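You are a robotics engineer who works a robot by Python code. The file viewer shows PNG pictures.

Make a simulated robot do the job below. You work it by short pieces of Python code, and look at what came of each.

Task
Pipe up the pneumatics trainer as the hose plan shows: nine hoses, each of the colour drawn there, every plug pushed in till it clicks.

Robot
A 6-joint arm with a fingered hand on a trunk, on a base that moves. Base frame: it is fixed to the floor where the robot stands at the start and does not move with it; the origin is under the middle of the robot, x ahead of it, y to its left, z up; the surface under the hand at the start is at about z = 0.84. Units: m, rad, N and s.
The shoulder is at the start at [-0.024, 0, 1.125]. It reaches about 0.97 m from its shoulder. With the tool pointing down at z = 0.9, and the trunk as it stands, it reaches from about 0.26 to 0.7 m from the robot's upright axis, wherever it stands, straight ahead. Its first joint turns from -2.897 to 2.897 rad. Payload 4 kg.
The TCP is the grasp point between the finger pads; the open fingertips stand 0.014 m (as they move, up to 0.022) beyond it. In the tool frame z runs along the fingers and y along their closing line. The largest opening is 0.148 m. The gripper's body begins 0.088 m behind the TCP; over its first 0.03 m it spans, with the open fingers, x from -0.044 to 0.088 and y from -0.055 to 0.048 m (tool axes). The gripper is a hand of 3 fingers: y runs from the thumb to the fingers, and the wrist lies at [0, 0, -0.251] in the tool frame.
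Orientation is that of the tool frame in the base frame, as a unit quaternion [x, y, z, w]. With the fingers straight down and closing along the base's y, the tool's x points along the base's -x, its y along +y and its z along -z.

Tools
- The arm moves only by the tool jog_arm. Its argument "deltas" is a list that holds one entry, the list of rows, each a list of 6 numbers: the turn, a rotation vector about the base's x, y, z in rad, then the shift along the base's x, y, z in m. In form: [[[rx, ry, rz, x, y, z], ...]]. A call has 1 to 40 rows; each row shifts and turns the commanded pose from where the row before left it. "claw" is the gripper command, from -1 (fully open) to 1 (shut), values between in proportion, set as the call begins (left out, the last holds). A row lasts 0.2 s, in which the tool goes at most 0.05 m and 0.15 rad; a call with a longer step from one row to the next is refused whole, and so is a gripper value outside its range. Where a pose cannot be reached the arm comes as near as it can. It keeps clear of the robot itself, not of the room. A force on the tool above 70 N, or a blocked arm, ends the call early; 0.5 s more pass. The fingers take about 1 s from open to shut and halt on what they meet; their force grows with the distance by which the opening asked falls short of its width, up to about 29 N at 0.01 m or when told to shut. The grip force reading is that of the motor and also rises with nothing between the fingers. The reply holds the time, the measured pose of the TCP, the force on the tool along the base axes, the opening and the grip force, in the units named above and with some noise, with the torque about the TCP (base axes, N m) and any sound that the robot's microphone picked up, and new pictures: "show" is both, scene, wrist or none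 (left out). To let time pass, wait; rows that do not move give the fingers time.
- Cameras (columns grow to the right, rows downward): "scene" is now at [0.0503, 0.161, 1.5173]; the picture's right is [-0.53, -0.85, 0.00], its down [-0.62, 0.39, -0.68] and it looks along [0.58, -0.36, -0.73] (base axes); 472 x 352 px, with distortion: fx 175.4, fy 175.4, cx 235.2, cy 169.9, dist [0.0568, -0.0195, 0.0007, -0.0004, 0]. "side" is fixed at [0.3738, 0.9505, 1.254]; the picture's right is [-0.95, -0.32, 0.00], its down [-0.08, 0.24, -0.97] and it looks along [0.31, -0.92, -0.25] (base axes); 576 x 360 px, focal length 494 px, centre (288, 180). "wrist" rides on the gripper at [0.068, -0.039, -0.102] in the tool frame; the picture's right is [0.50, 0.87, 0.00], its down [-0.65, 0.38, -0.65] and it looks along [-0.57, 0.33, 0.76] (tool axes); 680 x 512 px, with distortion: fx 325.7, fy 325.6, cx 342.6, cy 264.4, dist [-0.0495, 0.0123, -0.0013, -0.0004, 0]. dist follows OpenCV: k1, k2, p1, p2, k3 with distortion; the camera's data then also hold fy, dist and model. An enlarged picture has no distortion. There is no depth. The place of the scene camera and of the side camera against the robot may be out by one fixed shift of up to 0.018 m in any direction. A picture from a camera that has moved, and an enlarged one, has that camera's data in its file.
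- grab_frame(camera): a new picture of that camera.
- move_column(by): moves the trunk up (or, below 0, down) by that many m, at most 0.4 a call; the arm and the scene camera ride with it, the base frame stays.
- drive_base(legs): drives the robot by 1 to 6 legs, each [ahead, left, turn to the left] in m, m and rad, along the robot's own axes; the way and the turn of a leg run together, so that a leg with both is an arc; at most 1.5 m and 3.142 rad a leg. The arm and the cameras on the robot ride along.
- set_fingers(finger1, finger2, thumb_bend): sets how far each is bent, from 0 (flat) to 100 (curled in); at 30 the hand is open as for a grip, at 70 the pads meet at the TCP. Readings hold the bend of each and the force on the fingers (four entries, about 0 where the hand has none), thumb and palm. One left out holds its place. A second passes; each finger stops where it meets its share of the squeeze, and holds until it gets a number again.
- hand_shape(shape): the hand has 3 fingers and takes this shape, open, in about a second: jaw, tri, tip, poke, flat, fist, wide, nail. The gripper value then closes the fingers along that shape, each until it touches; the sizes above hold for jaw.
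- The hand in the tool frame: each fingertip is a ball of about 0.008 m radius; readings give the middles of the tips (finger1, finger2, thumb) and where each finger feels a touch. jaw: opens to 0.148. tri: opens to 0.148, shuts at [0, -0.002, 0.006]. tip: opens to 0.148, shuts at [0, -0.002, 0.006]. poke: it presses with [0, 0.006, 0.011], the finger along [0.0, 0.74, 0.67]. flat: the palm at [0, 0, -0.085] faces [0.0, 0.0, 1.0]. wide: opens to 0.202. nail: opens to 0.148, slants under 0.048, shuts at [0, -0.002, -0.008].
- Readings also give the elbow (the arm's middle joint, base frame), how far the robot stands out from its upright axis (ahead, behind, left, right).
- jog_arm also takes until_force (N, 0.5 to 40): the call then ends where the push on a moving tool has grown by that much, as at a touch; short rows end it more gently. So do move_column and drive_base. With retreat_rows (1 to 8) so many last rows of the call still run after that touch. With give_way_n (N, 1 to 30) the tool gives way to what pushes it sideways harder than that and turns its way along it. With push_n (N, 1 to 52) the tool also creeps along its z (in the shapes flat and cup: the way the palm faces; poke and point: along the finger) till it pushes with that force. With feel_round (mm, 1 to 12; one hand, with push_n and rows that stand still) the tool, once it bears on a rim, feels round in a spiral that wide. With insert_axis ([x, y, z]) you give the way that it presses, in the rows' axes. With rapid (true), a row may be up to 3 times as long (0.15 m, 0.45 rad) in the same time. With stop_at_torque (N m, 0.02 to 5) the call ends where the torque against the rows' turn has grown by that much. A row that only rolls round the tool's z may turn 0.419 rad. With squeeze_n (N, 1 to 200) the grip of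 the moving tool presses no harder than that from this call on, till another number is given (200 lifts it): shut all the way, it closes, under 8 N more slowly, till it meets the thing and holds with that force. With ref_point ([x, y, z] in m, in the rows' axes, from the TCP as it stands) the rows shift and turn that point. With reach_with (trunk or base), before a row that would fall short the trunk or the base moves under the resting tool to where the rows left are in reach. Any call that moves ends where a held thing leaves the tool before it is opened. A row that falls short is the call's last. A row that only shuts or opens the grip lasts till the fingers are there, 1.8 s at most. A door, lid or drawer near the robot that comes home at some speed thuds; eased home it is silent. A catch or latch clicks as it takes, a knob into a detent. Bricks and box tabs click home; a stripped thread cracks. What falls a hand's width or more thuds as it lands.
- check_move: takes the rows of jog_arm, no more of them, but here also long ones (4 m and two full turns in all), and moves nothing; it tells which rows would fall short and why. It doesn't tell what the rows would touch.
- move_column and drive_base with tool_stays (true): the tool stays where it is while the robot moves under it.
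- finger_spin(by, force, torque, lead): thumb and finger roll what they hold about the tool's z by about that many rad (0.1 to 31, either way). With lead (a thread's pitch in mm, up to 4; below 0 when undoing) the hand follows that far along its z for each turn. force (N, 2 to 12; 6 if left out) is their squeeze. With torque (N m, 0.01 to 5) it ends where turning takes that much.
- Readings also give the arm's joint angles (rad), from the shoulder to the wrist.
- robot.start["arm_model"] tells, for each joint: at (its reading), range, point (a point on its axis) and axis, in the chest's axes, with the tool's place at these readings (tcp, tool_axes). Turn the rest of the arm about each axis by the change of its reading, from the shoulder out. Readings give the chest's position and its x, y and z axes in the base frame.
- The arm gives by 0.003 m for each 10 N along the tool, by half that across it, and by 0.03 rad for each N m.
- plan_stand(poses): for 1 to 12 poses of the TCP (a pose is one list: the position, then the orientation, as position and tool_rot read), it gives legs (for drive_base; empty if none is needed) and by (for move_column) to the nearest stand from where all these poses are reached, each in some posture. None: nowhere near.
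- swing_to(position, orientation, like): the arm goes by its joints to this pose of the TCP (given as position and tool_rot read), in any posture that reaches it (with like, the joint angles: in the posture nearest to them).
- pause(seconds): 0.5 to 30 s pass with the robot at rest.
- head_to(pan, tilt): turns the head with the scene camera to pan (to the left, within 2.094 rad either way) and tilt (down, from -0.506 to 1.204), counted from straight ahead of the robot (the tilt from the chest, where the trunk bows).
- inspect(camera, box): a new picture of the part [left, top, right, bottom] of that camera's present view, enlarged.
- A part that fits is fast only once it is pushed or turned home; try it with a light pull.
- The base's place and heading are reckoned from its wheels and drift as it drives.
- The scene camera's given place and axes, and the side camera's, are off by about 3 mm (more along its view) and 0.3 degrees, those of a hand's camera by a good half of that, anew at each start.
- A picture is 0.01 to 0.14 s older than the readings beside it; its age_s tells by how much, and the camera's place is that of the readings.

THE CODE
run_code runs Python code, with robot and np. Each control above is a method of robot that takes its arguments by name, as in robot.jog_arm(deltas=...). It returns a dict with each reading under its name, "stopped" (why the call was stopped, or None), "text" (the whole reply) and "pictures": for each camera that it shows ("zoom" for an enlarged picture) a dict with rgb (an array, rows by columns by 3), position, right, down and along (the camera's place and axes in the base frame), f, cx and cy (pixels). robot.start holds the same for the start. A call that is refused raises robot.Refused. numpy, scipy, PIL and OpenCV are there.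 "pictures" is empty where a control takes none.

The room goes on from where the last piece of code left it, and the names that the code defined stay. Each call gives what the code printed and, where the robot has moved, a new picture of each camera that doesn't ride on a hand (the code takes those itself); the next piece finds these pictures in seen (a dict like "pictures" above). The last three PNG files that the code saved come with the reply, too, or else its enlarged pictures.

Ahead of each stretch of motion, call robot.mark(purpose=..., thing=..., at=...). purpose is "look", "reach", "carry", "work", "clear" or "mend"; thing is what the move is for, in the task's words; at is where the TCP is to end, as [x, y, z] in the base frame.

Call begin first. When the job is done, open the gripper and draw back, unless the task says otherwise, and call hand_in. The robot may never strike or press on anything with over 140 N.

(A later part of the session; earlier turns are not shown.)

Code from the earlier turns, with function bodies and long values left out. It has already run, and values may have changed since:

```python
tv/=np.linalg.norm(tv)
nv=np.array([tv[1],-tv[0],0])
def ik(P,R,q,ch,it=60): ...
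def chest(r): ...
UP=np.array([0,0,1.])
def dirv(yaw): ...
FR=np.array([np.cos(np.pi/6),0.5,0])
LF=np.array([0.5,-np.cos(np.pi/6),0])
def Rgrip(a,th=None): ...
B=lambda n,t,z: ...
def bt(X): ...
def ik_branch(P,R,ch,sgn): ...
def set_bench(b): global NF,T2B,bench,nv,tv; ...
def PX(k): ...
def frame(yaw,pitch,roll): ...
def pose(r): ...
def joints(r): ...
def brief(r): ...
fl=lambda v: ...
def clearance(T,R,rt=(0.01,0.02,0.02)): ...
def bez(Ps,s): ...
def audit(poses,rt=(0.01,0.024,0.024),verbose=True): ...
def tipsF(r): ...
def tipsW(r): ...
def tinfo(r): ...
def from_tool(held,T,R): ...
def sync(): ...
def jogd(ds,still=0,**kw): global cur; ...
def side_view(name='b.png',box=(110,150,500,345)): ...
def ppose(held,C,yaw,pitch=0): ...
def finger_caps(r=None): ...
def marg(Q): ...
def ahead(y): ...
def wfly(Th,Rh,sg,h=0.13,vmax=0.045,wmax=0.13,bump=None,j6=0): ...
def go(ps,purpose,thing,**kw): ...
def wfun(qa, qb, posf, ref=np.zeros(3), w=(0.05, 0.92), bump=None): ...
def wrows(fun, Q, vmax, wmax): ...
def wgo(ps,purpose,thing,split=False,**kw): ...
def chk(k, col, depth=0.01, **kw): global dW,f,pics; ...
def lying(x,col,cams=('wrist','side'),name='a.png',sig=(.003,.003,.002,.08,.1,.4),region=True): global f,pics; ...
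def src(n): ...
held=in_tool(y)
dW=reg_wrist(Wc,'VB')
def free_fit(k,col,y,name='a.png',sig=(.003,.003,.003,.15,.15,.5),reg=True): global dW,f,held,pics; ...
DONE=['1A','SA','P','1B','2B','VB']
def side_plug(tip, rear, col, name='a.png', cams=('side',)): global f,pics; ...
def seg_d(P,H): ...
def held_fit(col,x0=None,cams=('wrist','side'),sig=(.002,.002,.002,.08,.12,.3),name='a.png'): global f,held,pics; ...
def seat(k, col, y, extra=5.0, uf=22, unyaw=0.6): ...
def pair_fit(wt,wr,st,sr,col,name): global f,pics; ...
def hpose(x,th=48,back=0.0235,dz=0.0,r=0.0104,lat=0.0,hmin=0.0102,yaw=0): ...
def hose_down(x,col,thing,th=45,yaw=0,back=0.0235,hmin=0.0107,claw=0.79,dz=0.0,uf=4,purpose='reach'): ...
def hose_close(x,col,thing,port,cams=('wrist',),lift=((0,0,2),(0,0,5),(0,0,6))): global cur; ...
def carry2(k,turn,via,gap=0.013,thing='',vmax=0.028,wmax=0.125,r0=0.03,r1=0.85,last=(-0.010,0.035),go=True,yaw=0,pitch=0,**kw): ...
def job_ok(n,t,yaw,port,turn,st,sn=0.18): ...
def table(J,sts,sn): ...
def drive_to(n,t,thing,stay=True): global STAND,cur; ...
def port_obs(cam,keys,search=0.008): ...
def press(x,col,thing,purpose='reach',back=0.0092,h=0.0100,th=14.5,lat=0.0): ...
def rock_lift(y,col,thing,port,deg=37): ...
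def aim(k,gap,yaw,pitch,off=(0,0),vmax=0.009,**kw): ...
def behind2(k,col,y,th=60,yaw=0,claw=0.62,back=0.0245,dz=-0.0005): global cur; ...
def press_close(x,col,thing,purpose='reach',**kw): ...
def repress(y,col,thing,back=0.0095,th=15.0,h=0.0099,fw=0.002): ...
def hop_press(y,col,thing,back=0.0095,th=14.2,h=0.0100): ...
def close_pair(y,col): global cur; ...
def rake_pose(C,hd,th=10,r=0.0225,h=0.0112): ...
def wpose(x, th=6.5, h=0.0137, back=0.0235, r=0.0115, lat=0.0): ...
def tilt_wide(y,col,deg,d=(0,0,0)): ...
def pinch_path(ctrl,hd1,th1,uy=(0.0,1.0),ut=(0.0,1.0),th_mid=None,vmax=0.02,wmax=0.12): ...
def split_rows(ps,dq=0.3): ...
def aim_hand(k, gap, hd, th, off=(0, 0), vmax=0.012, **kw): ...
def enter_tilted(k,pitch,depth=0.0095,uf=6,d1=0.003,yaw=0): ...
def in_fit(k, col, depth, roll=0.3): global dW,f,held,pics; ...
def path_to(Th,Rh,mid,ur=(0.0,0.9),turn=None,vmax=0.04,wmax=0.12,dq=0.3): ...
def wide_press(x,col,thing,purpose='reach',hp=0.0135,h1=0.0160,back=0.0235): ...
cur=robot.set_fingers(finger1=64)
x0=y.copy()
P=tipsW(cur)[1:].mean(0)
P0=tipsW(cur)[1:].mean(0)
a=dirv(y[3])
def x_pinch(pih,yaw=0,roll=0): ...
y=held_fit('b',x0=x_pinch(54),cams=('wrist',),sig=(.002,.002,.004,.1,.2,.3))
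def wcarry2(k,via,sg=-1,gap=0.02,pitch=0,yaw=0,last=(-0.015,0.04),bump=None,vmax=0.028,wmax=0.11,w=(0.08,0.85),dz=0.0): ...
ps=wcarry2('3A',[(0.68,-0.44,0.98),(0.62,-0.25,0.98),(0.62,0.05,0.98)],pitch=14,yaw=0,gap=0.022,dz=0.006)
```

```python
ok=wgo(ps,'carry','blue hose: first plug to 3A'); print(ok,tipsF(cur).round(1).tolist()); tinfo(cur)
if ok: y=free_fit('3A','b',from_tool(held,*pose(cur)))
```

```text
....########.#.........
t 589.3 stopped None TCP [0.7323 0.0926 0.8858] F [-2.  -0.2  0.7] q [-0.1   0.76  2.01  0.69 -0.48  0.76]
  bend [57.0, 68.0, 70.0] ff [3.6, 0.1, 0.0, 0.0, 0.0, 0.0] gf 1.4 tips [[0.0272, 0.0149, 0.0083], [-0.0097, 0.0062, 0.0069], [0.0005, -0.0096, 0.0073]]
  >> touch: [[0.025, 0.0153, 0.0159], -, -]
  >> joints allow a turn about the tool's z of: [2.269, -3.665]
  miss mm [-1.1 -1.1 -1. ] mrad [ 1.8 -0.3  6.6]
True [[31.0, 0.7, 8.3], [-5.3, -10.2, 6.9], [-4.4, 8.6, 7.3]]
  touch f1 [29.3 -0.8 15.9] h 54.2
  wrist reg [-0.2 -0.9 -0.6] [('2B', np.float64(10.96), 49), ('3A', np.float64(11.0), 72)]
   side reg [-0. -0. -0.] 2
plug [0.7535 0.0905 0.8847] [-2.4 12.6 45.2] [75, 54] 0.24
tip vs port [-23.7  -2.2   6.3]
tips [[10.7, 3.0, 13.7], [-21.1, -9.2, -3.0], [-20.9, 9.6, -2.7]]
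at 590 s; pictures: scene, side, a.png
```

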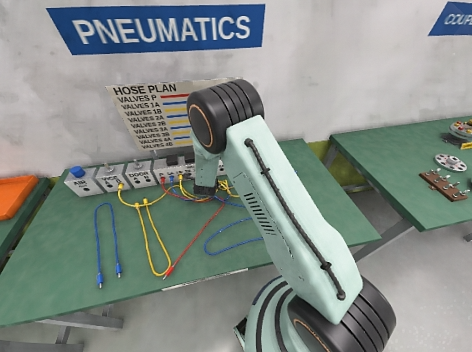

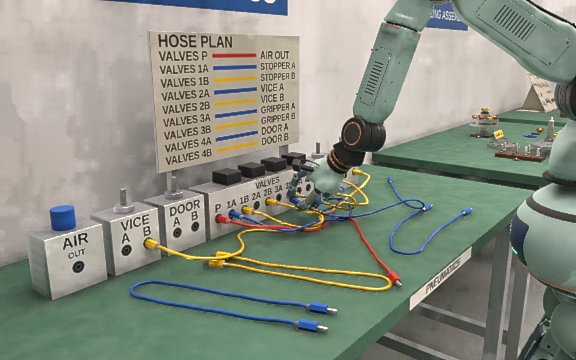

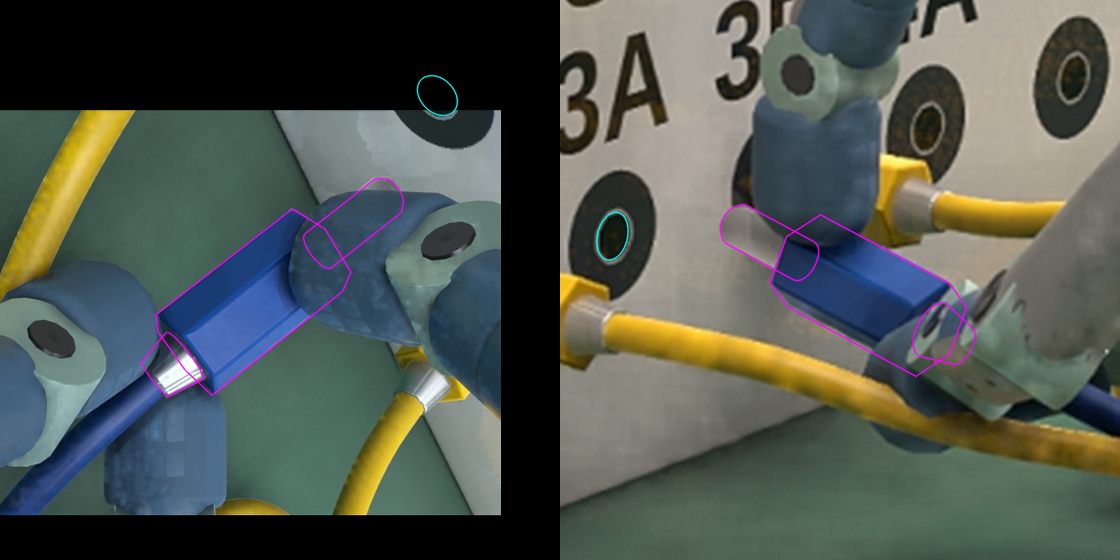

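```python
def f1gap():
    return [round((NF-dW@nv-max(A@nv,Bq@nv)-r)*1e3,1) for A,Bq,r in finger_caps()[:2]]
print(f1gap(),bt(PX('3A')),NF); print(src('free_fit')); T,R=pose(cur); print('theta',np.degrees(np.arctan2(R[:,2]@nv,-R[2,2]))); side_view('b.png')
```

```text
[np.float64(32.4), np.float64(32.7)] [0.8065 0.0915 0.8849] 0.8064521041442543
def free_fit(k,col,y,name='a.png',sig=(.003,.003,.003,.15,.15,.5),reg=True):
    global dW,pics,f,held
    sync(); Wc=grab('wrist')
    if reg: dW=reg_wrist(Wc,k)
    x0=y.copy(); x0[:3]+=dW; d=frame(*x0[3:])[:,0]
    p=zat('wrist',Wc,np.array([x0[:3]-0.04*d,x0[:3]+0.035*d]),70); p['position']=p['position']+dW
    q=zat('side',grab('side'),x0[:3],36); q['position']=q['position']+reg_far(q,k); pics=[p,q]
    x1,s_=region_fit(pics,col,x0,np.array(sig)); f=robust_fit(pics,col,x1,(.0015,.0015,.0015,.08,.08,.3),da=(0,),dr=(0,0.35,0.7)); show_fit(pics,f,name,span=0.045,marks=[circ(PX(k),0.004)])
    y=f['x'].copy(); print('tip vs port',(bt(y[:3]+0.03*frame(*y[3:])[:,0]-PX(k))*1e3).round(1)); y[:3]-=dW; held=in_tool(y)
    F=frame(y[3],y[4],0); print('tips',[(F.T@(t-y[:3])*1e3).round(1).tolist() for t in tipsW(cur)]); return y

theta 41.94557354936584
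at 590 s; pictures: b.png
```

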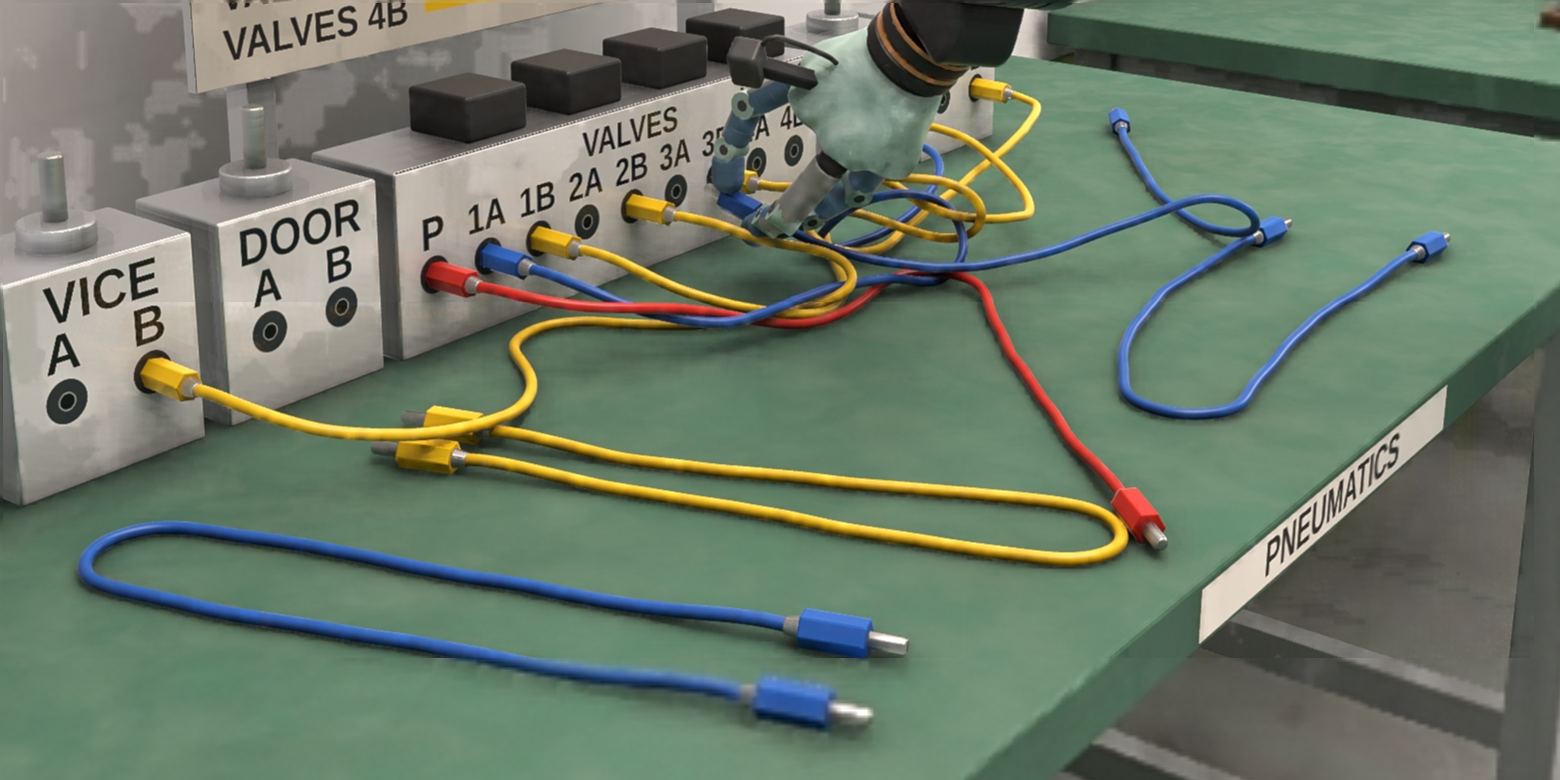

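```python
robot.mark(purpose='carry',thing='blue hose: first plug to 3A',at=fl(PX('3A')-0.055*nv))
aim('3A',0.006,0,10,off=(0,-0.001),box=-0.01); tinfo(cur)
y=free_fit('3A','b',from_tool(held,*pose(cur)),sig=(.002,.002,.002,.08,.08,.3)); print(f1gap())
```

```text
audit {'n': 4.0, 'err': 0.0, 'lim': 0.57, 'j5': 0.377, 'dq': 0.039, 'box': 0.027, 'table': 0.018} q_end [-0.06  0.78  1.94  0.66 -0.38  0.71]
t 590.7 stopped None TCP [0.7491 0.0934 0.8808] F [-0.8 -0.8  0.1] q [-0.06  0.78  1.94  0.65 -0.38  0.72]
  bend [57.0, 68.0, 70.0] ff [3.6, 0.0, 0.0, 0.0, 0.0, 0.1] gf 1.7 tips [[0.0272, 0.0149, 0.0083], [-0.0097, 0.0062, 0.0069], [0.0005, -0.0096, 0.0073]]
  >> touch: [[0.0252, 0.0146, 0.0161], -, -]
  >> joints allow a turn about the tool's z of: [2.269, -3.665]
  miss mm [-1.1 -0.  -0.6] mrad [-0.2 -3.1 -1.1]
  touch f1 [29.1 -0.  16.1] h 47.8
  wrist reg [-0.1  0.6  0. ] [('2B', np.float64(11.02), 49), ('3A', np.float64(11.02), 47)]
   side reg [-0. -0. -0.] 2
plug [0.771  0.0912 0.879 ] [  0.5  10.7 103. ] [86, 58] 0.29
tip vs port [-6.  -0.1 -0.4]
tips [[10.6, 3.5, 14.4], [-21.5, -8.3, -2.1], [-21.2, 10.5, -1.7]]
[np.float64(14.1), np.float64(14.3)]
at 591 s; pictures: scene, side, a.png
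```

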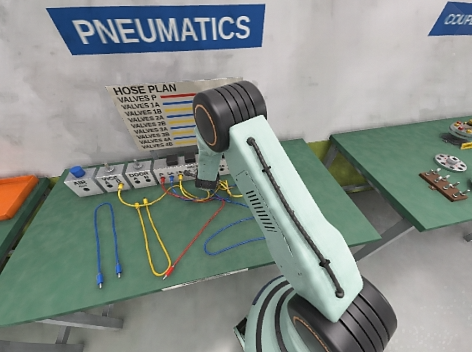

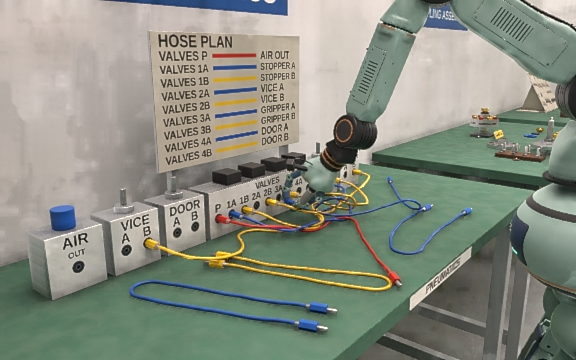

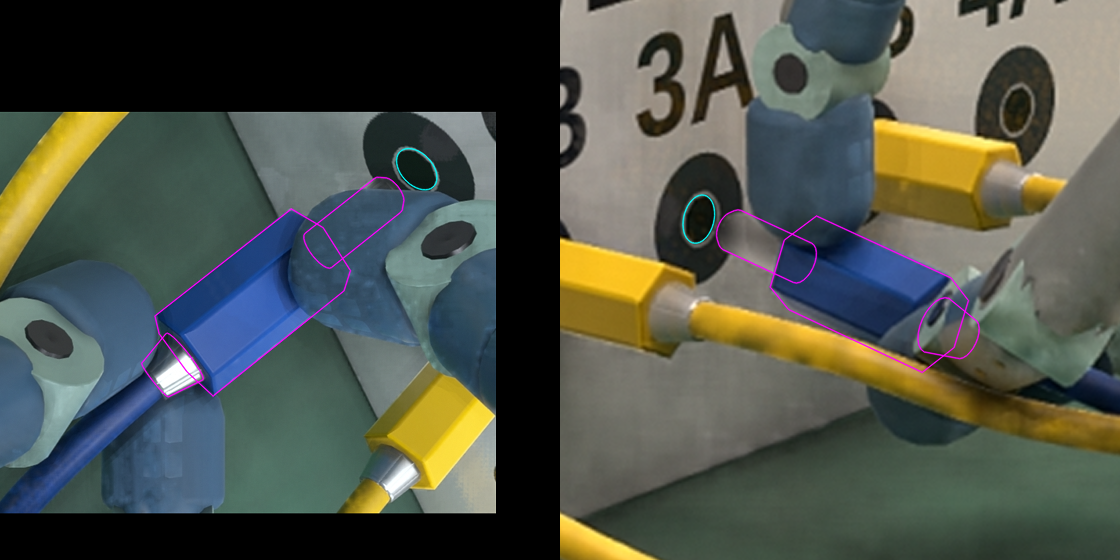

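```python
enter_tilted('3A',10.7,depth=0.0068,uf=6,d1=0.003,yaw=0.5)
y=in_fit('3A','b',0.006,roll=y[5]%1.047); print(f1gap())
```

```text
audit {'n': 7.0, 'err': 0.0, 'lim': 0.628, 'j5': 0.342, 'dq': 0.024, 'box': 0.013, 'table': 0.022} q_end [-0.05  0.77  1.91  0.72 -0.34  0.64]
side [-0.     -0.4318 -9.3499]
t 592.6 stopped None TCP [0.7613 0.0941 0.8908] F [-4.6 -0.8 -1.2] q [-0.05  0.77  1.91  0.71 -0.35  0.66]
  bend [60.0, 68.0, 70.0] ff [0.1, 1.0, 0.0, 0.1, 0.4, 0.0] gf 1.2 tips [[0.0232, 0.013, 0.0069], [-0.0101, 0.0047, 0.0069], [0.0005, -0.0096, 0.0073]]
  >> touch: [-, [-0.0042, 0.0058, 0.0106], [0.0042, -0.0051, 0.0102]]
  >> joints allow a turn about the tool's z of: [2.269, -3.665]
  miss mm [-1.1  1.3 -0.8] mrad [-0.2 -2.3  0.5]
  touch f2 [-0.7 -7.1 10.6] h 42.5
  touch th [ 1.1  6.5 10.2] h 44.1
[[26.6, 0.3, 6.9], [-6.4, -9.1, 6.9], [-4.4, 8.6, 7.3]]
   side reg [-0.1 -0.  -0. ] 2
plug [0.7814 0.093  0.8855] [ -0.8   0.6 116.9] [88, 51] 0.42
depth 4.9 tips in plug [[4.3, 2.6, 17.4], [-20.6, -8.2, -3.7], [-19.8, 9.6, -2.5]] tilt [-0.8  0.6]
[np.float64(6.0), np.float64(6.2)]
at 593 s; pictures: scene, side, a.png
```

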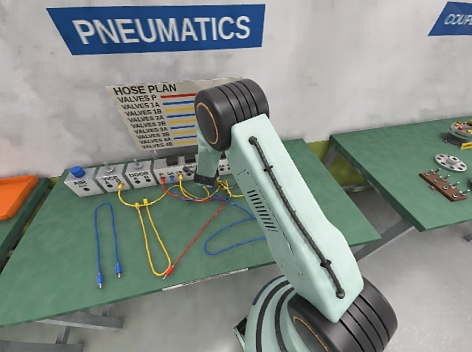

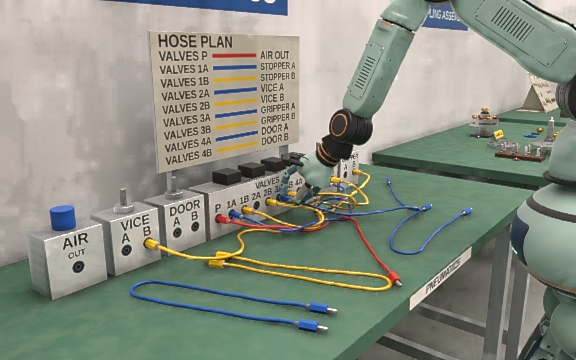

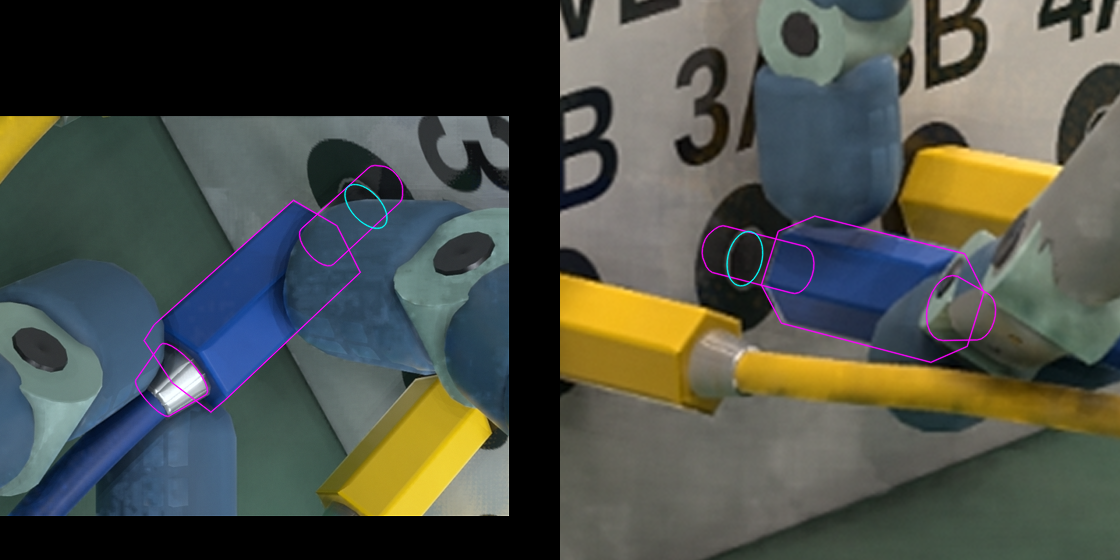

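```python
P0=tipsW(cur)[1:].mean(0); T,R=pose(cur); l=R@LF; hd=np.degrees(np.arctan2(-l@nv,l@tv)); print(hd)
ps=pinch_path([P0+0.003*nv+0.0018*UP-0.001*tv],0,49,wmax=0.05); audit(ps,(0.02,0.012,0.012))
go(ps,'work','push the blue plug into 3A',until_force=8); tinfo(cur)
y=in_fit('3A','b',0.008,roll=y[5]%1.047); print(f1gap())
```

```text
2.505674132499675
audit {'n': 5.0, 'err': 0.0, 'lim': 0.597, 'j5': 0.382, 'dq': 0.074, 'box': 0.013, 'table': 0.033} q_end [-0.09  0.81  1.97  0.63 -0.6   0.81]
t 594.1 stopped None TCP [0.7611 0.0917 0.893 ] F [-5.2 -0.3 -0.8] q [-0.09  0.81  1.96  0.64 -0.6   0.8 ]
  bend [60.0, 68.0, 70.0] ff [0.0, 1.5, 0.1, 0.0, 2.4, 0.0] gf 1.6 tips [[0.0232, 0.013, 0.0069], [-0.0101, 0.0047, 0.0069], [0.0006, -0.0088, 0.0072]]
  >> touch: [-, [-0.0043, 0.0047, 0.0112], [0.0033, -0.0055, 0.0102]]
  >> joints allow a turn about the tool's z of: [2.094, -3.84]
  miss mm [-1.5 -1.   0.1] mrad [-3.   5.1 -1.4]
  touch f2 [-1.4 -6.2 11.2] h 44.4
  touch th [ 0.1  6.4 10.2] h 46.1
   side reg [-0. -0. -0.] 2
plug [0.784  0.0912 0.8866] [ 0.5 -4.  56.5] [98, 61] 0.38
depth 7.5 tips in plug [[1.0, 1.5, 21.6], [-20.9, -7.8, -3.0], [-18.8, 9.2, -1.5]] tilt [ 0.5 -4. ]
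[np.float64(8.8), np.float64(10.4)]
at 594 s; pictures: scene, side, a.png
```

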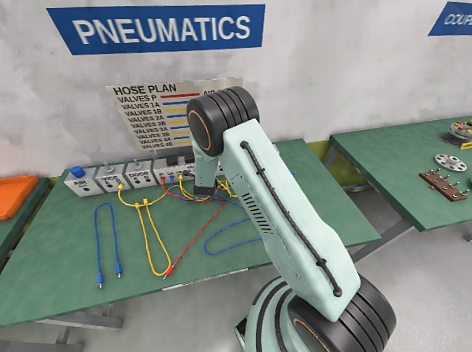

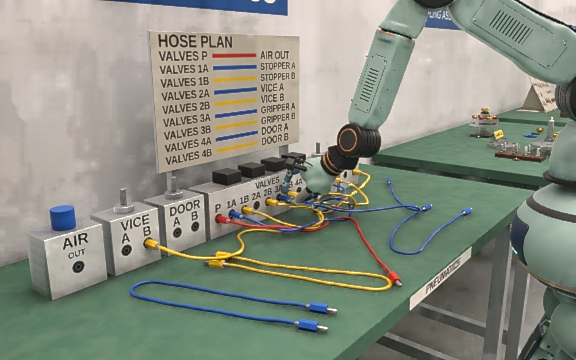

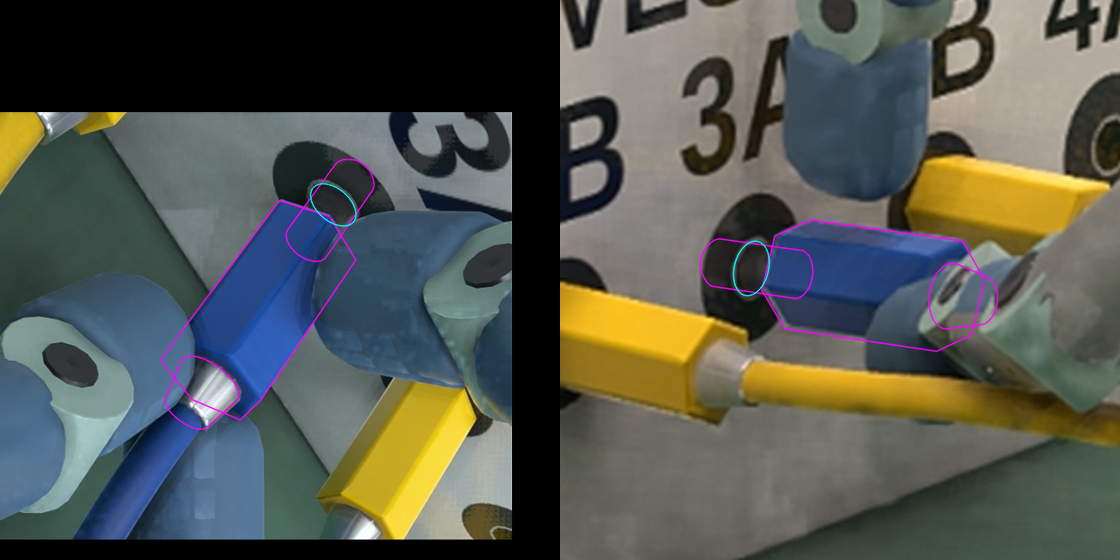

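```python
robot.mark(purpose='work',thing='push the plug home in 3A',at=fl(pose(cur)[0]+0.009*nv))
cur=robot.set_fingers(finger1=66); brief(cur); print(tipsF(cur).round(1).tolist(),f1gap())
def push_home(k,col,L=17,dt=0,dz=0,uf=24,n=7):
    robot.mark(purpose='work',thing='push the plug home in '+k,at=fl(pose(cur)[0]+(L-7)*1e-3*nv))
    jogd([(L/n,dt*w_,dz*w_) for w_ in ([0.5,0.5]+[0]*(n-2))],until_force=uf); s='snap' in cur['text']; print(tipsF(cur).round(1).tolist(),f1gap(),'SNAP' if s else 'NO SNAP')
    if s and k not in DONE: DONE.append(k)
    return chk(k,col,depth=0.015)
y=push_home('3A','b',L=17,dz=0.5,uf=23)
```

```text
t 595.2 stopped None TCP [0.7607 0.092  0.8927] F [-6.5  1.2 -1.5] q [-0.09  0.81  1.96  0.64 -0.6   0.8 ]
  bend [64.0, 68.0, 70.0] ff [0.8, 1.7, 0.0, 0.0, 3.9, 0.0] gf 3.8 tips [[0.0164, 0.0091, 0.0067], [-0.0091, 0.0078, 0.0069], [-0.0005, -0.0081, 0.0069]]
  >> mean force: [-5.16, 1.82, -1.14]
  >> touch: [[0.0108, 0.0063, 0.0102], [-0.0046, 0.0069, 0.0115], [0.0025, -0.0049, 0.0108]]
[[18.8, 0.3, 6.7], [-4.0, -11.3, 6.9], [-4.5, 6.8, 6.9]] [np.float64(15.7), np.float64(17.2)]
t 597.0 stopped None TCP [0.7734 0.0929 0.8914] F [-18.5  -0.7  -0.7] q [-0.08  0.82  1.92  0.65 -0.56  0.77]
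  bend [66.0, 68.0, 70.0] ff [3.6, 4.8, 0.0, 0.0, 9.2, 0.1] gf 9.1 tips [[0.0134, 0.0084, 0.006], [-0.0111, 0.0029, 0.0069], [-0.0004, -0.0121, 0.0062]]
  >> touch: [[0.0122, 0.0041, 0.0141], [-0.0067, 0.0024, 0.0113], [0.0023, -0.0069, 0.0085]]
  >> joints allow a turn about the tool's z of: [2.269, -3.665]
  >> heard: snap
  touch f1 [12.6  2.5 14.1] h 51.4
  touch f2 [-4.6 -5.4 11.3] h 40.5
  touch th [-1.5  7.1  8.5] h 44.6
  moved [12.8  1.9 -0.2]
[[15.8, -0.6, 6.0], [-8.2, -8.1, 6.9], [-6.4, 10.3, 6.2]] [np.float64(5.3), np.float64(6.3)] SNAP
depth wrist 16.4 side 16.2 tips in plug [[-4.6, -0.8, 12.8], [-20.3, -7.6, -5.6], [-18.7, 10.7, -4.0]] tilt [2.9 5.7]
at 597 s; pictures: scene, side, a.png
```

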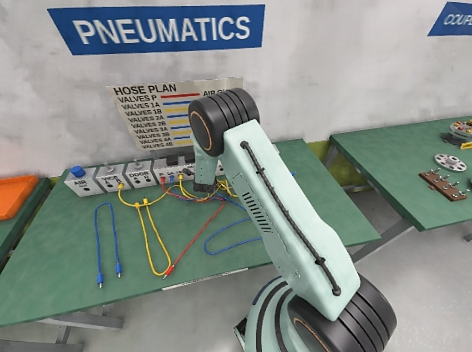

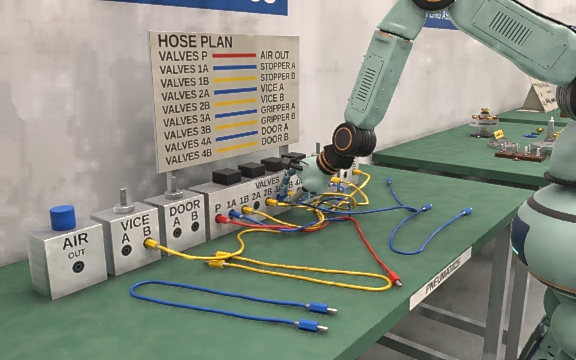

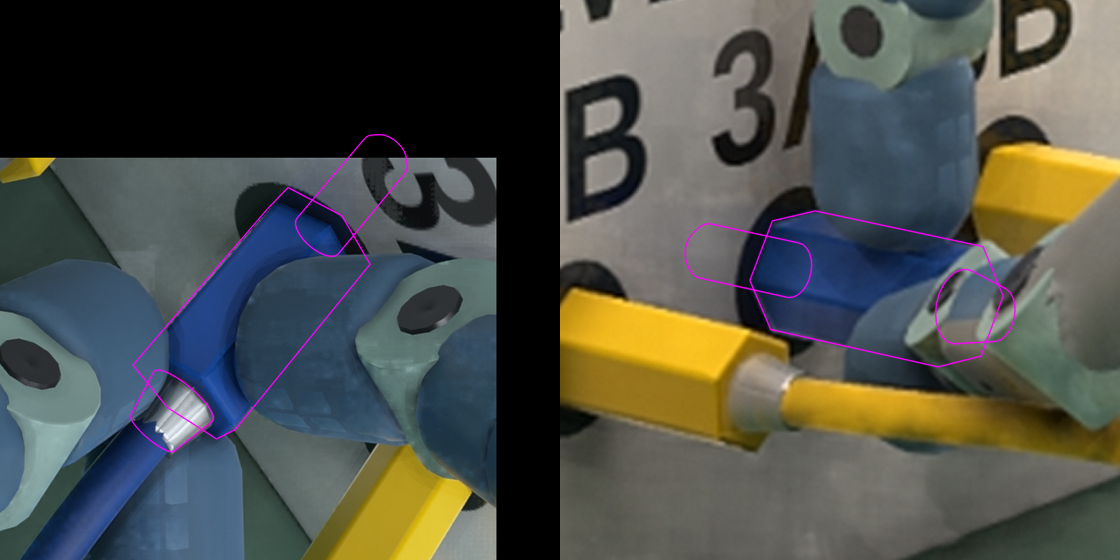

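```python
side_view('b.png')
xs=side_plug((1117,106),(1124,134),'b',name='a.png')
x3a=side_plug((1292,220),(1256,240),'b',name='c.png')
x3b=side_plug((1450,234),(1412,256),'b',name='d.png')
```

```text
[ 0.7365 -0.3799  0.847 ] -58.6274631709805 0.09056678098160194
plug [ 0.7332 -0.3632  0.8472] [-58.1   0.    8.1] [56] 0.36
[ 0.521 -0.181  0.847] -90.39995819831094 0.05621369641544679
plug [ 0.5236 -0.1795  0.8472] [-91.1  -0.9  -1.3] [72] 0.27
[ 0.4288 -0.2147  0.847 ] -92.61790500797625 0.060931651628881076
plug [ 0.4303 -0.2131  0.8479] [-91.9   0.3  19.5] [50] 0.52
at 597 s; pictures: a.png, c.png, d.png
```

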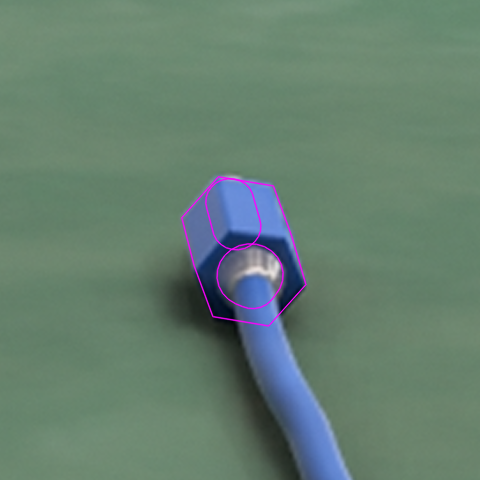

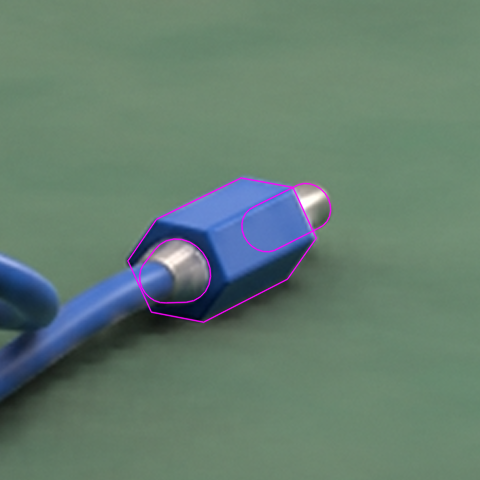

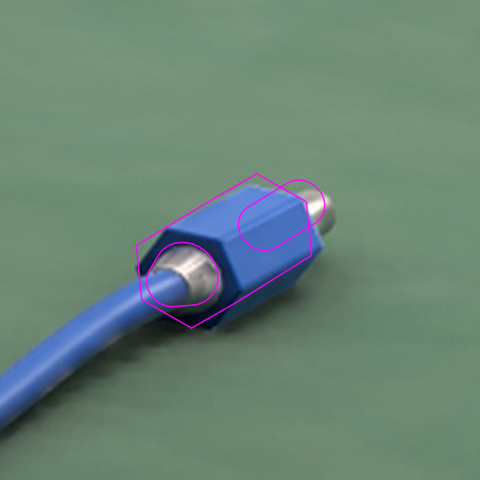

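```python
ch=chest(cur)
def opts(x,ths=(5,15,25,35,45)):
    for th in ths:
        T,R=wpose(x,th=th); print(th,np.round(clearance(T,R,(0.042,0.019,0.019)),3),[None if ik_branch(T,R,ch,s) is None else ik_branch(T,R,ch,s).round(2) for s in (1,-1)])
opts(xs); print(); opts(x3a); print(); opts(x3b)
for hd in (-10,0,10,20,30):
    R=Rgrip(dirv(np.radians(hd)),np.radians(42)); T=PX('GA')-0.046*nv+0.008*UP
    print('GA',hd,[ik_branch(T,R,ch,s).round(2) for s in (1,-1)])
```

```text
5 [0.022 0.002] [array([ 0.75,  0.93,  1.44, -0.  ,  0.65,  1.68]), array([ 0.75,  0.93,  1.44,  3.14, -0.65, -1.46])]
15 [0.015 0.002] [array([ 0.7 ,  0.87,  1.6 , -0.28,  0.43,  1.97]), array([ 0.7 ,  0.87,  1.6 ,  2.86, -0.43, -1.17])]
25 [0.015 0.001] [array([ 0.65,  0.84,  1.72, -0.92,  0.31,  2.64]), array([ 0.65,  0.84,  1.72,  2.22, -0.31, -0.5 ])]
35 [0.022 0.001] [array([ 0.6 ,  0.85,  1.82, -1.67,  0.38, -2.86]), array([ 0.6 ,  0.85,  1.82,  1.47, -0.38,  0.28])]
45 [0.028 0.001] [array([ 0.54,  0.88,  1.89, -2.  ,  0.58, -2.48]), array([ 0.54,  0.88,  1.89,  1.14, -0.58,  0.66])]

5 [0.185 0.002] [array([ 0.46,  0.58,  2.3 , -0.29,  0.19,  2.83]), array([ 0.46,  0.58,  2.3 ,  2.85, -0.19, -0.31])]
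15 [0.186 0.002] [array([ 0.33,  0.6 ,  2.3 , -0.92,  0.3 , -2.72]), array([ 0.33,  0.6 ,  2.3 ,  2.22, -0.3 ,  0.43])]
25 [0.185 0.001] [array([ 0.22,  0.64,  2.28, -1.1 ,  0.47, -2.43]), array([ 0.22,  0.64,  2.28,  2.04, -0.47,  0.71])]
35 [0.184 0.001] [array([ 0.11,  0.71,  2.24, -1.14,  0.64, -2.3 ]), array([ 0.11,  0.71,  2.24,  2.  , -0.64,  0.85])]
45 [0.183 0.001] [array([ 0.03,  0.8 ,  2.18, -1.13,  0.82, -2.22]), array([ 0.03,  0.8 ,  2.18,  2.01, -0.82,  0.92])]

5 [0.278 0.002] [array([ 0.61,  0.53,  2.57, -2.2 ,  0.06, -1.68]), array([ 0.61,  0.53,  2.57,  0.94, -0.06,  1.46])]
15 [0.278 0.002] [array([ 0.45,  0.55,  2.58, -1.85,  0.24, -1.87]), array([ 0.45,  0.55,  2.58,  1.29, -0.24,  1.27])]
25 [0.278 0.001] [array([ 0.29,  0.6 ,  2.57, -1.68,  0.42, -1.87]), array([ 0.29,  0.6 ,  2.57,  1.46, -0.42,  1.27])]
35 [0.277 0.001] [array([ 0.15,  0.68,  2.53, -1.52,  0.58, -1.86]), array([ 0.15,  0.68,  2.53,  1.62, -0.58,  1.28])]
45 [0.275 0.001] [array([ 0.03,  0.77,  2.47, -1.38,  0.74, -1.86]), array([ 0.03,  0.77,  2.47,  1.76, -0.74,  1.28])]
GA -10 [array([ 0.56,  0.75,  2.03,  3.03,  0.43, -1.99]), array([ 0.56,  0.75,  2.03, -0.11, -0.43,  1.15])]
GA 0 [array([ 0.63,  0.76,  2.01,  2.65,  0.45, -1.82]), array([ 0.63,  0.76,  2.01, -0.49, -0.45,  1.33])]
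GA 10 [array([ 0.69,  0.77,  1.97,  2.29,  0.49, -1.66]), array([ 0.69,  0.77,  1.97, -0.85, -0.49,  1.48])]
GA 20 [array([ 0.74,  0.79,  1.91,  1.96,  0.54, -1.52]), array([ 0.74,  0.79,  1.91, -1.18, -0.54,  1.62])]
GA 30 [array([ 0.78,  0.83,  1.83,  1.67,  0.62, -1.41]), array([ 0.78,  0.83,  1.83, -1.47, -0.62,  1.73])]
at 597 s; pictures: none, as the robot has not moved
```

```python
def let_go(k,rows=((-7,0,0.5),(-5,0,3),(-6,0,12),(-6,0,18)),claw=0.64):
    T,R=pose(cur); robot.mark(purpose='clear',thing='plug seated in '+k,at=fl(T-0.018*nv+0.033*UP)); jogd(list(rows),claw=claw)
let_go('3A')
Th,Rh=wpose(xs,th=5,h=0.0137+0.034)
ps=wfly(Th,Rh,+1,h=0.16)
for p in ps[::3]: print(bt(p[0]).round(3),np.round(clearance(*p,(0.022,0.022,0.022)),3))
```

```text
t 598.4 stopped None TCP [0.7568 0.0931 0.9254] F [1.3 0.4 0.3] q [-0.1   0.72  2.01  0.69 -0.56  0.74]
  bend [62.0, 63.0, 62.0] ff [0.1, 0.1, 0.0, 0.0, 0.1, 0.0] gf 0.1 tips [[0.0193, 0.011, 0.0068], [-0.0183, 0.0109, 0.0064], [-0.0003, -0.0223, 0.0064]]
  >> joints allow a turn about the tool's z of: [2.269, -3.665]
  moved [-16.4  -1.6  33.7]
q [-0.1   0.72  2.01  0.69 -0.56  0.74] -> [ 0.75  0.86  1.46 -0.    0.7   1.67] margin [0.43 3.  ] rows 14 clear [0.038 0.036]
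[0.754 0.077 0.939] [0.023 0.076]
[ 0.74  -0.039  0.973] [0.045 0.108]
[ 0.733 -0.141  0.978] [0.051 0.113]
[ 0.727 -0.259  0.963] [0.054 0.101]
[ 0.724 -0.346  0.906] [0.04  0.048]
at 598 s; pictures: scene, side
```

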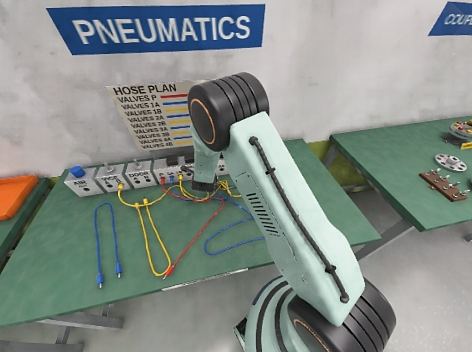

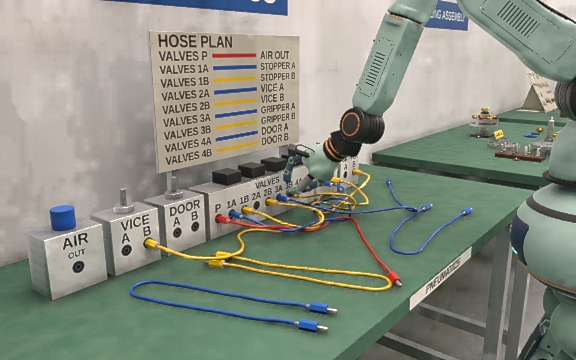

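```python
print([round(clearance(*p,(0.042,0.019,0.019))[0],3) for p in [pose(cur)]+ps])
robot.mark(purpose='reach',thing='blue hose: second plug, for GRIPPER A',at=fl(Th))
cur=robot.set_fingers(finger1=52,finger2=64,thumb_bend=64); sync(); print(tipsF(cur).round(1).tolist())
ps=wfly(Th,Rh,+1,h=0.16); ok=wgo(ps,'reach','blue hose: second plug, for GRIPPER A'); print(tipsF(cur).round(1).tolist())
if ok: x=lying(xs,'b',cams=('wrist',),sig=(.004,.004,.0005,.08,.02,.2))
```

```text
[np.float64(0.007), np.float64(0.016), np.float64(0.026), np.float64(0.03), np.float64(0.033), np.float64(0.037), np.float64(0.039), np.float64(0.041), np.float64(0.042), np.float64(0.043), np.float64(0.043), np.float64(0.055), np.float64(0.045), np.float64(0.04), np.float64(0.038)]
[[33.9, -0.4, 6.5], [-10.0, -17.4, 6.3], [-9.6, 16.0, 5.7]]
q [-0.1   0.72  2.01  0.69 -0.56  0.74] -> [ 0.75  0.86  1.46 -0.    0.7   1.67] margin [0.44 3.  ] rows 14 clear [0.038 0.036]
........#####..........
t 602.8 stopped None TCP [ 0.7233 -0.3475  0.8931] F [-0.5 -0.4  0.2] q [0.75 0.86 1.46 0.   0.69 1.67]
  bend [52.0, 64.0, 64.0] ff [0.1, 0.1, 0.1, 0.0, 0.1, 0.0] gf 0.1 tips [[0.0359, 0.0215, 0.0058], [-0.0174, 0.0101, 0.0063], [-0.0003, -0.0187, 0.0057]]
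  >> joints allow a turn about the tool's z of: [1.222, -4.538]
  miss mm [-0.3  0.2 -1.1] mrad [ 4.5 -5.5  0.7]
[[41.8, -0.7, 5.8], [-10.0, -17.4, 6.3], [-9.6, 16.0, 5.7]]
plug [ 0.7317 -0.3588  0.8479] [-59.5  -0.7   7.5] [168] 0.31
[[28.4, -0.3, 45.1], [-22.8, -18.3, 40.0], [-23.3, 15.2, 40.7]] [53.  47.9 48.7]
at 603 s; pictures: scene, side, a.png
```

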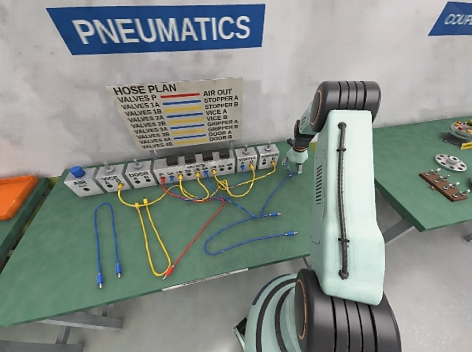

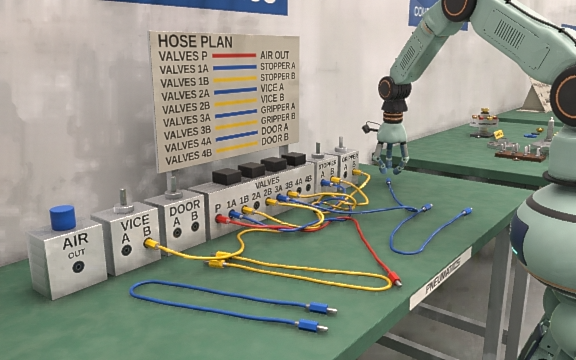

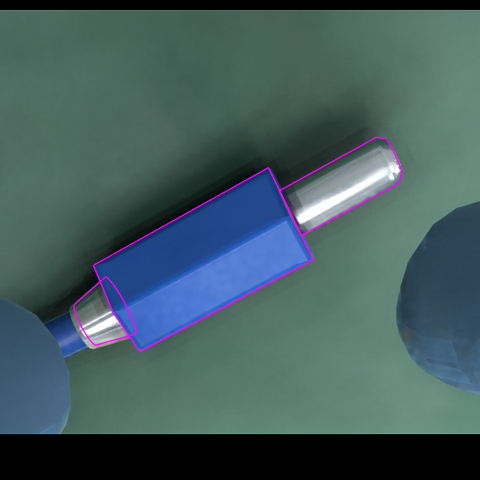

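```python
def press_pinch(x,col,thing,**kw):
    global cur
    y=wide_press(x,col,thing,**kw); F=frame(y[3],y[4],0); tp=np.array([F.T@(t-y[:3])*1e3 for t in tipsW(cur)]); m=tp[1:].mean(0)
    if not(y[4]<-0.17 and -31<m[0]<-25 and abs(m[1])<3 and m[2]<-0.8): print('CHECK',m); return y,False
    cur=robot.set_fingers(finger2=70,thumb_bend=70); brief(cur); print(tipsF(cur).round(1).tolist())
    return held_fit(col,x0=y,cams=('wrist',),sig=(.002,.002,.001,.06,.06,.3),name='b.png'),True
y,ok=press_pinch(x,'b','blue hose: second plug, for GRIPPER A')
```

```text
tilt 2.8 [[24.0, -0.2, 16.0], [-27.7, -17.0, 13.0], [-27.4, 16.5, 13.6]]
audit {'n': 6.0, 'err': 0.0, 'lim': 1.11, 'j5': 0.695, 'dq': 0.019, 'box': 0.022, 'table': 0.002} q_end [0.75 0.94 1.42 0.03 0.7  1.67]
t 604.4 stopped None TCP [ 0.7223 -0.3442  0.8613] F [-0.3 -0.9  4.1] q [0.75 0.93 1.43 0.03 0.68 1.68]
  bend [52.0, 64.0, 64.0] ff [4.4, 0.1, 0.0, 0.1, 0.0, 0.0] gf 1.7 tips [[0.0361, 0.0212, 0.0053], [-0.0174, 0.0101, 0.0063], [-0.0003, -0.0187, 0.0057]]
  >> touch: [[0.0376, 0.0197, 0.0156], -, -]
  >> joints allow a turn about the tool's z of: [1.222, -4.538]
  miss mm [-0.7 -1.2  1.5] mrad [-7.  -7.8 -0.4]
  touch f1 [42.4  1.7 15.6] h 7.9
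plug [ 0.7337 -0.3594  0.8502] [-58.8 -13.8  -2.6] [140] 0.22
[[23.2, -1.3, 7.9], [-28.8, -17.8, 3.8], [-28.0, 15.7, 4.6]] [18.1 14.  14.8]
pitched [[20.6, -1.3, 13.2], [-28.8, -17.8, -3.2], [-28.2, 15.7, -2.2]]
t 605.8 stopped None TCP [ 0.723  -0.3436  0.8608] F [-0.7  0.8  4.9] q [0.75 0.93 1.43 0.02 0.68 1.68]
  bend [52.0, 67.0, 70.0] ff [4.7, 0.0, 0.0, 0.0, 0.0, 0.1] gf 2.2 tips [[0.0356, 0.0213, 0.0055], [-0.0115, 0.0056, 0.0076], [-0.0001, -0.011, 0.0063]]
  >> mean force: [0.1, -0.07, 4.93]
  >> touch: [[0.0373, 0.0195, 0.0155], -, -]
[[41.5, -0.6, 5.5], [-7.2, -10.6, 7.6], [-5.6, 9.5, 6.3]]
plug [ 0.7333 -0.3593  0.8494] [-58.  -14.4  -1.1] [134] 0.27
tips [[19.9, -1.5, 13.7], [-26.0, -10.1, -3.3], [-24.4, 9.9, -1.4]] pitch in hand 72.2 yaw 1.5
at 606 s; pictures: scene, side, a.png, b.png
```

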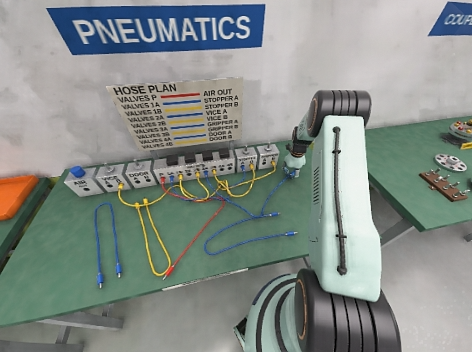

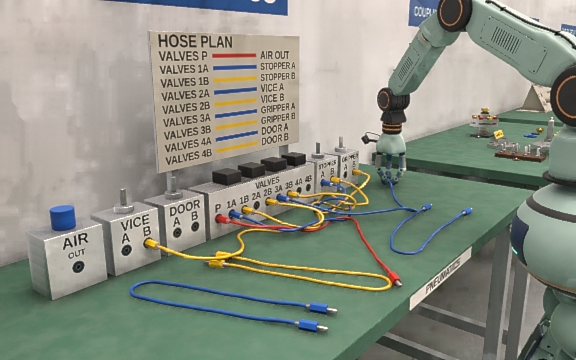

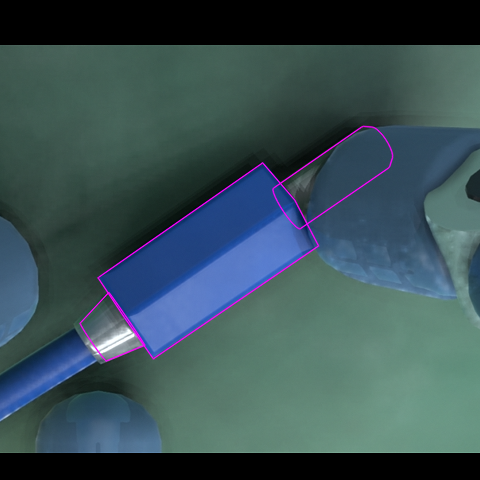

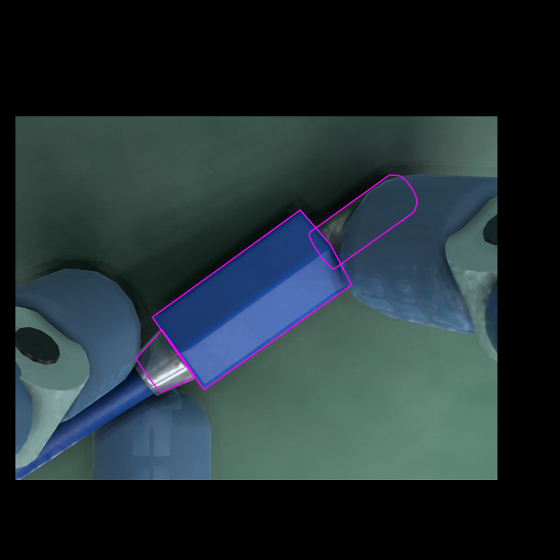

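```python
P0=tipsW(cur)[1:].mean(0); hd=np.degrees(y[3])
ps=split_rows(pinch_path([P0+0.012*UP,P0+0.028*UP-0.006*nv],hd+3,20,vmax=0.012,wmax=0.09),0.25); audit(ps,(0.042,0.012,0.012))
go(ps,'carry','blue hose: second plug to GRIPPER A'); print(tipsF(cur).round(1).tolist())
cur=robot.set_fingers(finger1=64); brief(cur); print(tipsF(cur).round(1).tolist())
y=held_fit('b',x0=x_pinch(63),cams=('wrist',),sig=(.002,.002,.004,.1,.2,.3))
```

```text
audit {'n': 5.0, 'err': 0.0, 'lim': 0.844, 'j5': 0.346, 'dq': 0.153, 'box': 0.02, 'table': 0.008} q_end [ 0.68  0.78  1.72 -0.5   0.35  2.14]
t 607.1 stopped None TCP [ 0.7148 -0.3397  0.8878] F [ 0.3 -0.7  0.2] q [ 0.68  0.78  1.72 -0.47  0.35  2.11]
  bend [52.0, 68.0, 70.0] ff [0.3, 0.1, 0.0, 0.0, 0.0, 0.0] gf 0.0 tips [[0.0356, 0.0213, 0.0055], [-0.0097, 0.006, 0.0071], [-0.0001, -0.011, 0.0063]]
  >> joints allow a turn about the tool's z of: [0.873, -5.061]
  miss mm [-1.7  1.1 -2.3] mrad [ 9.3 11.7  1.1]
[[41.5, -0.6, 5.5], [-5.4, -10.0, 7.1], [-5.6, 9.5, 6.3]]
t 608.0 stopped None TCP [ 0.715  -0.3399  0.8876] F [ 0.5  0.1 -0.3] q [ 0.68  0.78  1.72 -0.47  0.36  2.11]
  bend [53.0, 68.0, 70.0] ff [0.3, 0.0, 0.0, 0.0, 0.0, 0.1] gf 0.0 tips [[0.0341, 0.0192, 0.0085], [-0.0097, 0.006, 0.0071], [-0.0001, -0.011, 0.0063]]
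  >> mean force: [-0.05, -0.05, -0.6]
[[39.1, 0.4, 8.5], [-5.4, -10.0, 7.1], [-5.6, 9.5, 6.3]]
plug [ 0.7272 -0.3589  0.8781] [-56.8  -7.6   8.8] [80] 0.31
tips [[15.7, 1.6, 16.8], [-24.4, -10.1, -2.0], [-25.4, 9.4, -1.6]] pitch in hand 63.1 yaw -1.7
at 608 s; pictures: scene, side, a.png
```

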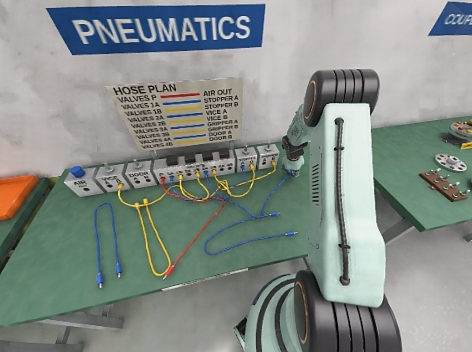

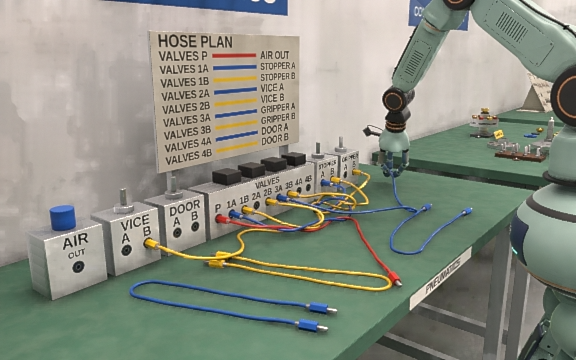

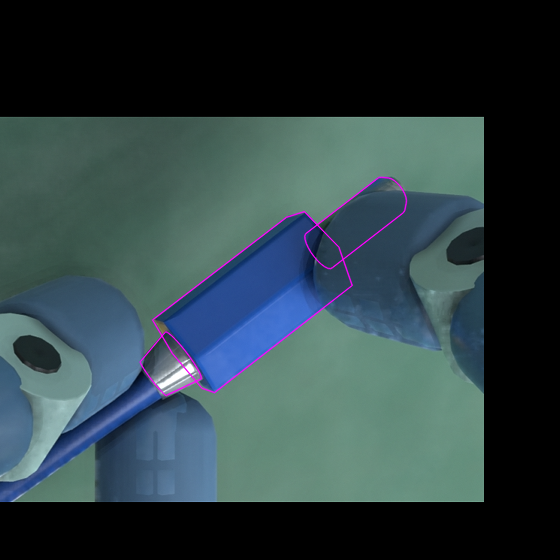

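```python
ps=wcarry2('GA',[(0.70,-0.36,0.95),(0.68,-0.29,0.97),(0.70,-0.22,0.96)],sg=1,pitch=13,yaw=6,gap=0.022,dz=0.006,bump=(0,0.08,0),vmax=0.018,wmax=0.09,w=(0.1,0.92))
ps2=split_rows(ps,0.3); audit(ps2,(0.03,0.012,0.012))
```

```text
q [ 0.68  0.78  1.72 -0.47  0.36  2.11] -> [ 0.7   0.75  2.05  2.36  0.49 -1.72] margin [0.46 3.  ] rows 22 clear [0.037 0.026]
   [ 0.724 -0.359  0.886] [-57.  -7.   9.] 0.029
   [ 0.706 -0.339  0.929] [-52. -10.  10.] 0.067
   [ 0.699 -0.307  0.948] [-38. -15.  16.] 0.09
   [ 0.701 -0.278  0.952] [-25. -14.  26.] 0.087
   [ 0.709 -0.253  0.947] [-14.  -4.  31.] 0.081
   [ 0.724 -0.235  0.933] [-6.  7. 26.] 0.068
   [ 0.741 -0.226  0.911] [ 3. 13. 14.] 0.051
   [ 0.755 -0.226  0.884] [ 6. 13. 10.] 0.037
   [ 0.755 -0.226  0.884] [ 6. 13. 10.] 0.037
audit {'n': 22.0, 'err': 0.0, 'lim': 0.462, 'j5': 0.356, 'dq': 0.241, 'box': 0.029, 'table': 0.026} q_end [ 0.7   0.75  2.05  2.36  0.49 -1.72]
at 608 s; pictures: none, as the robot has not moved
```

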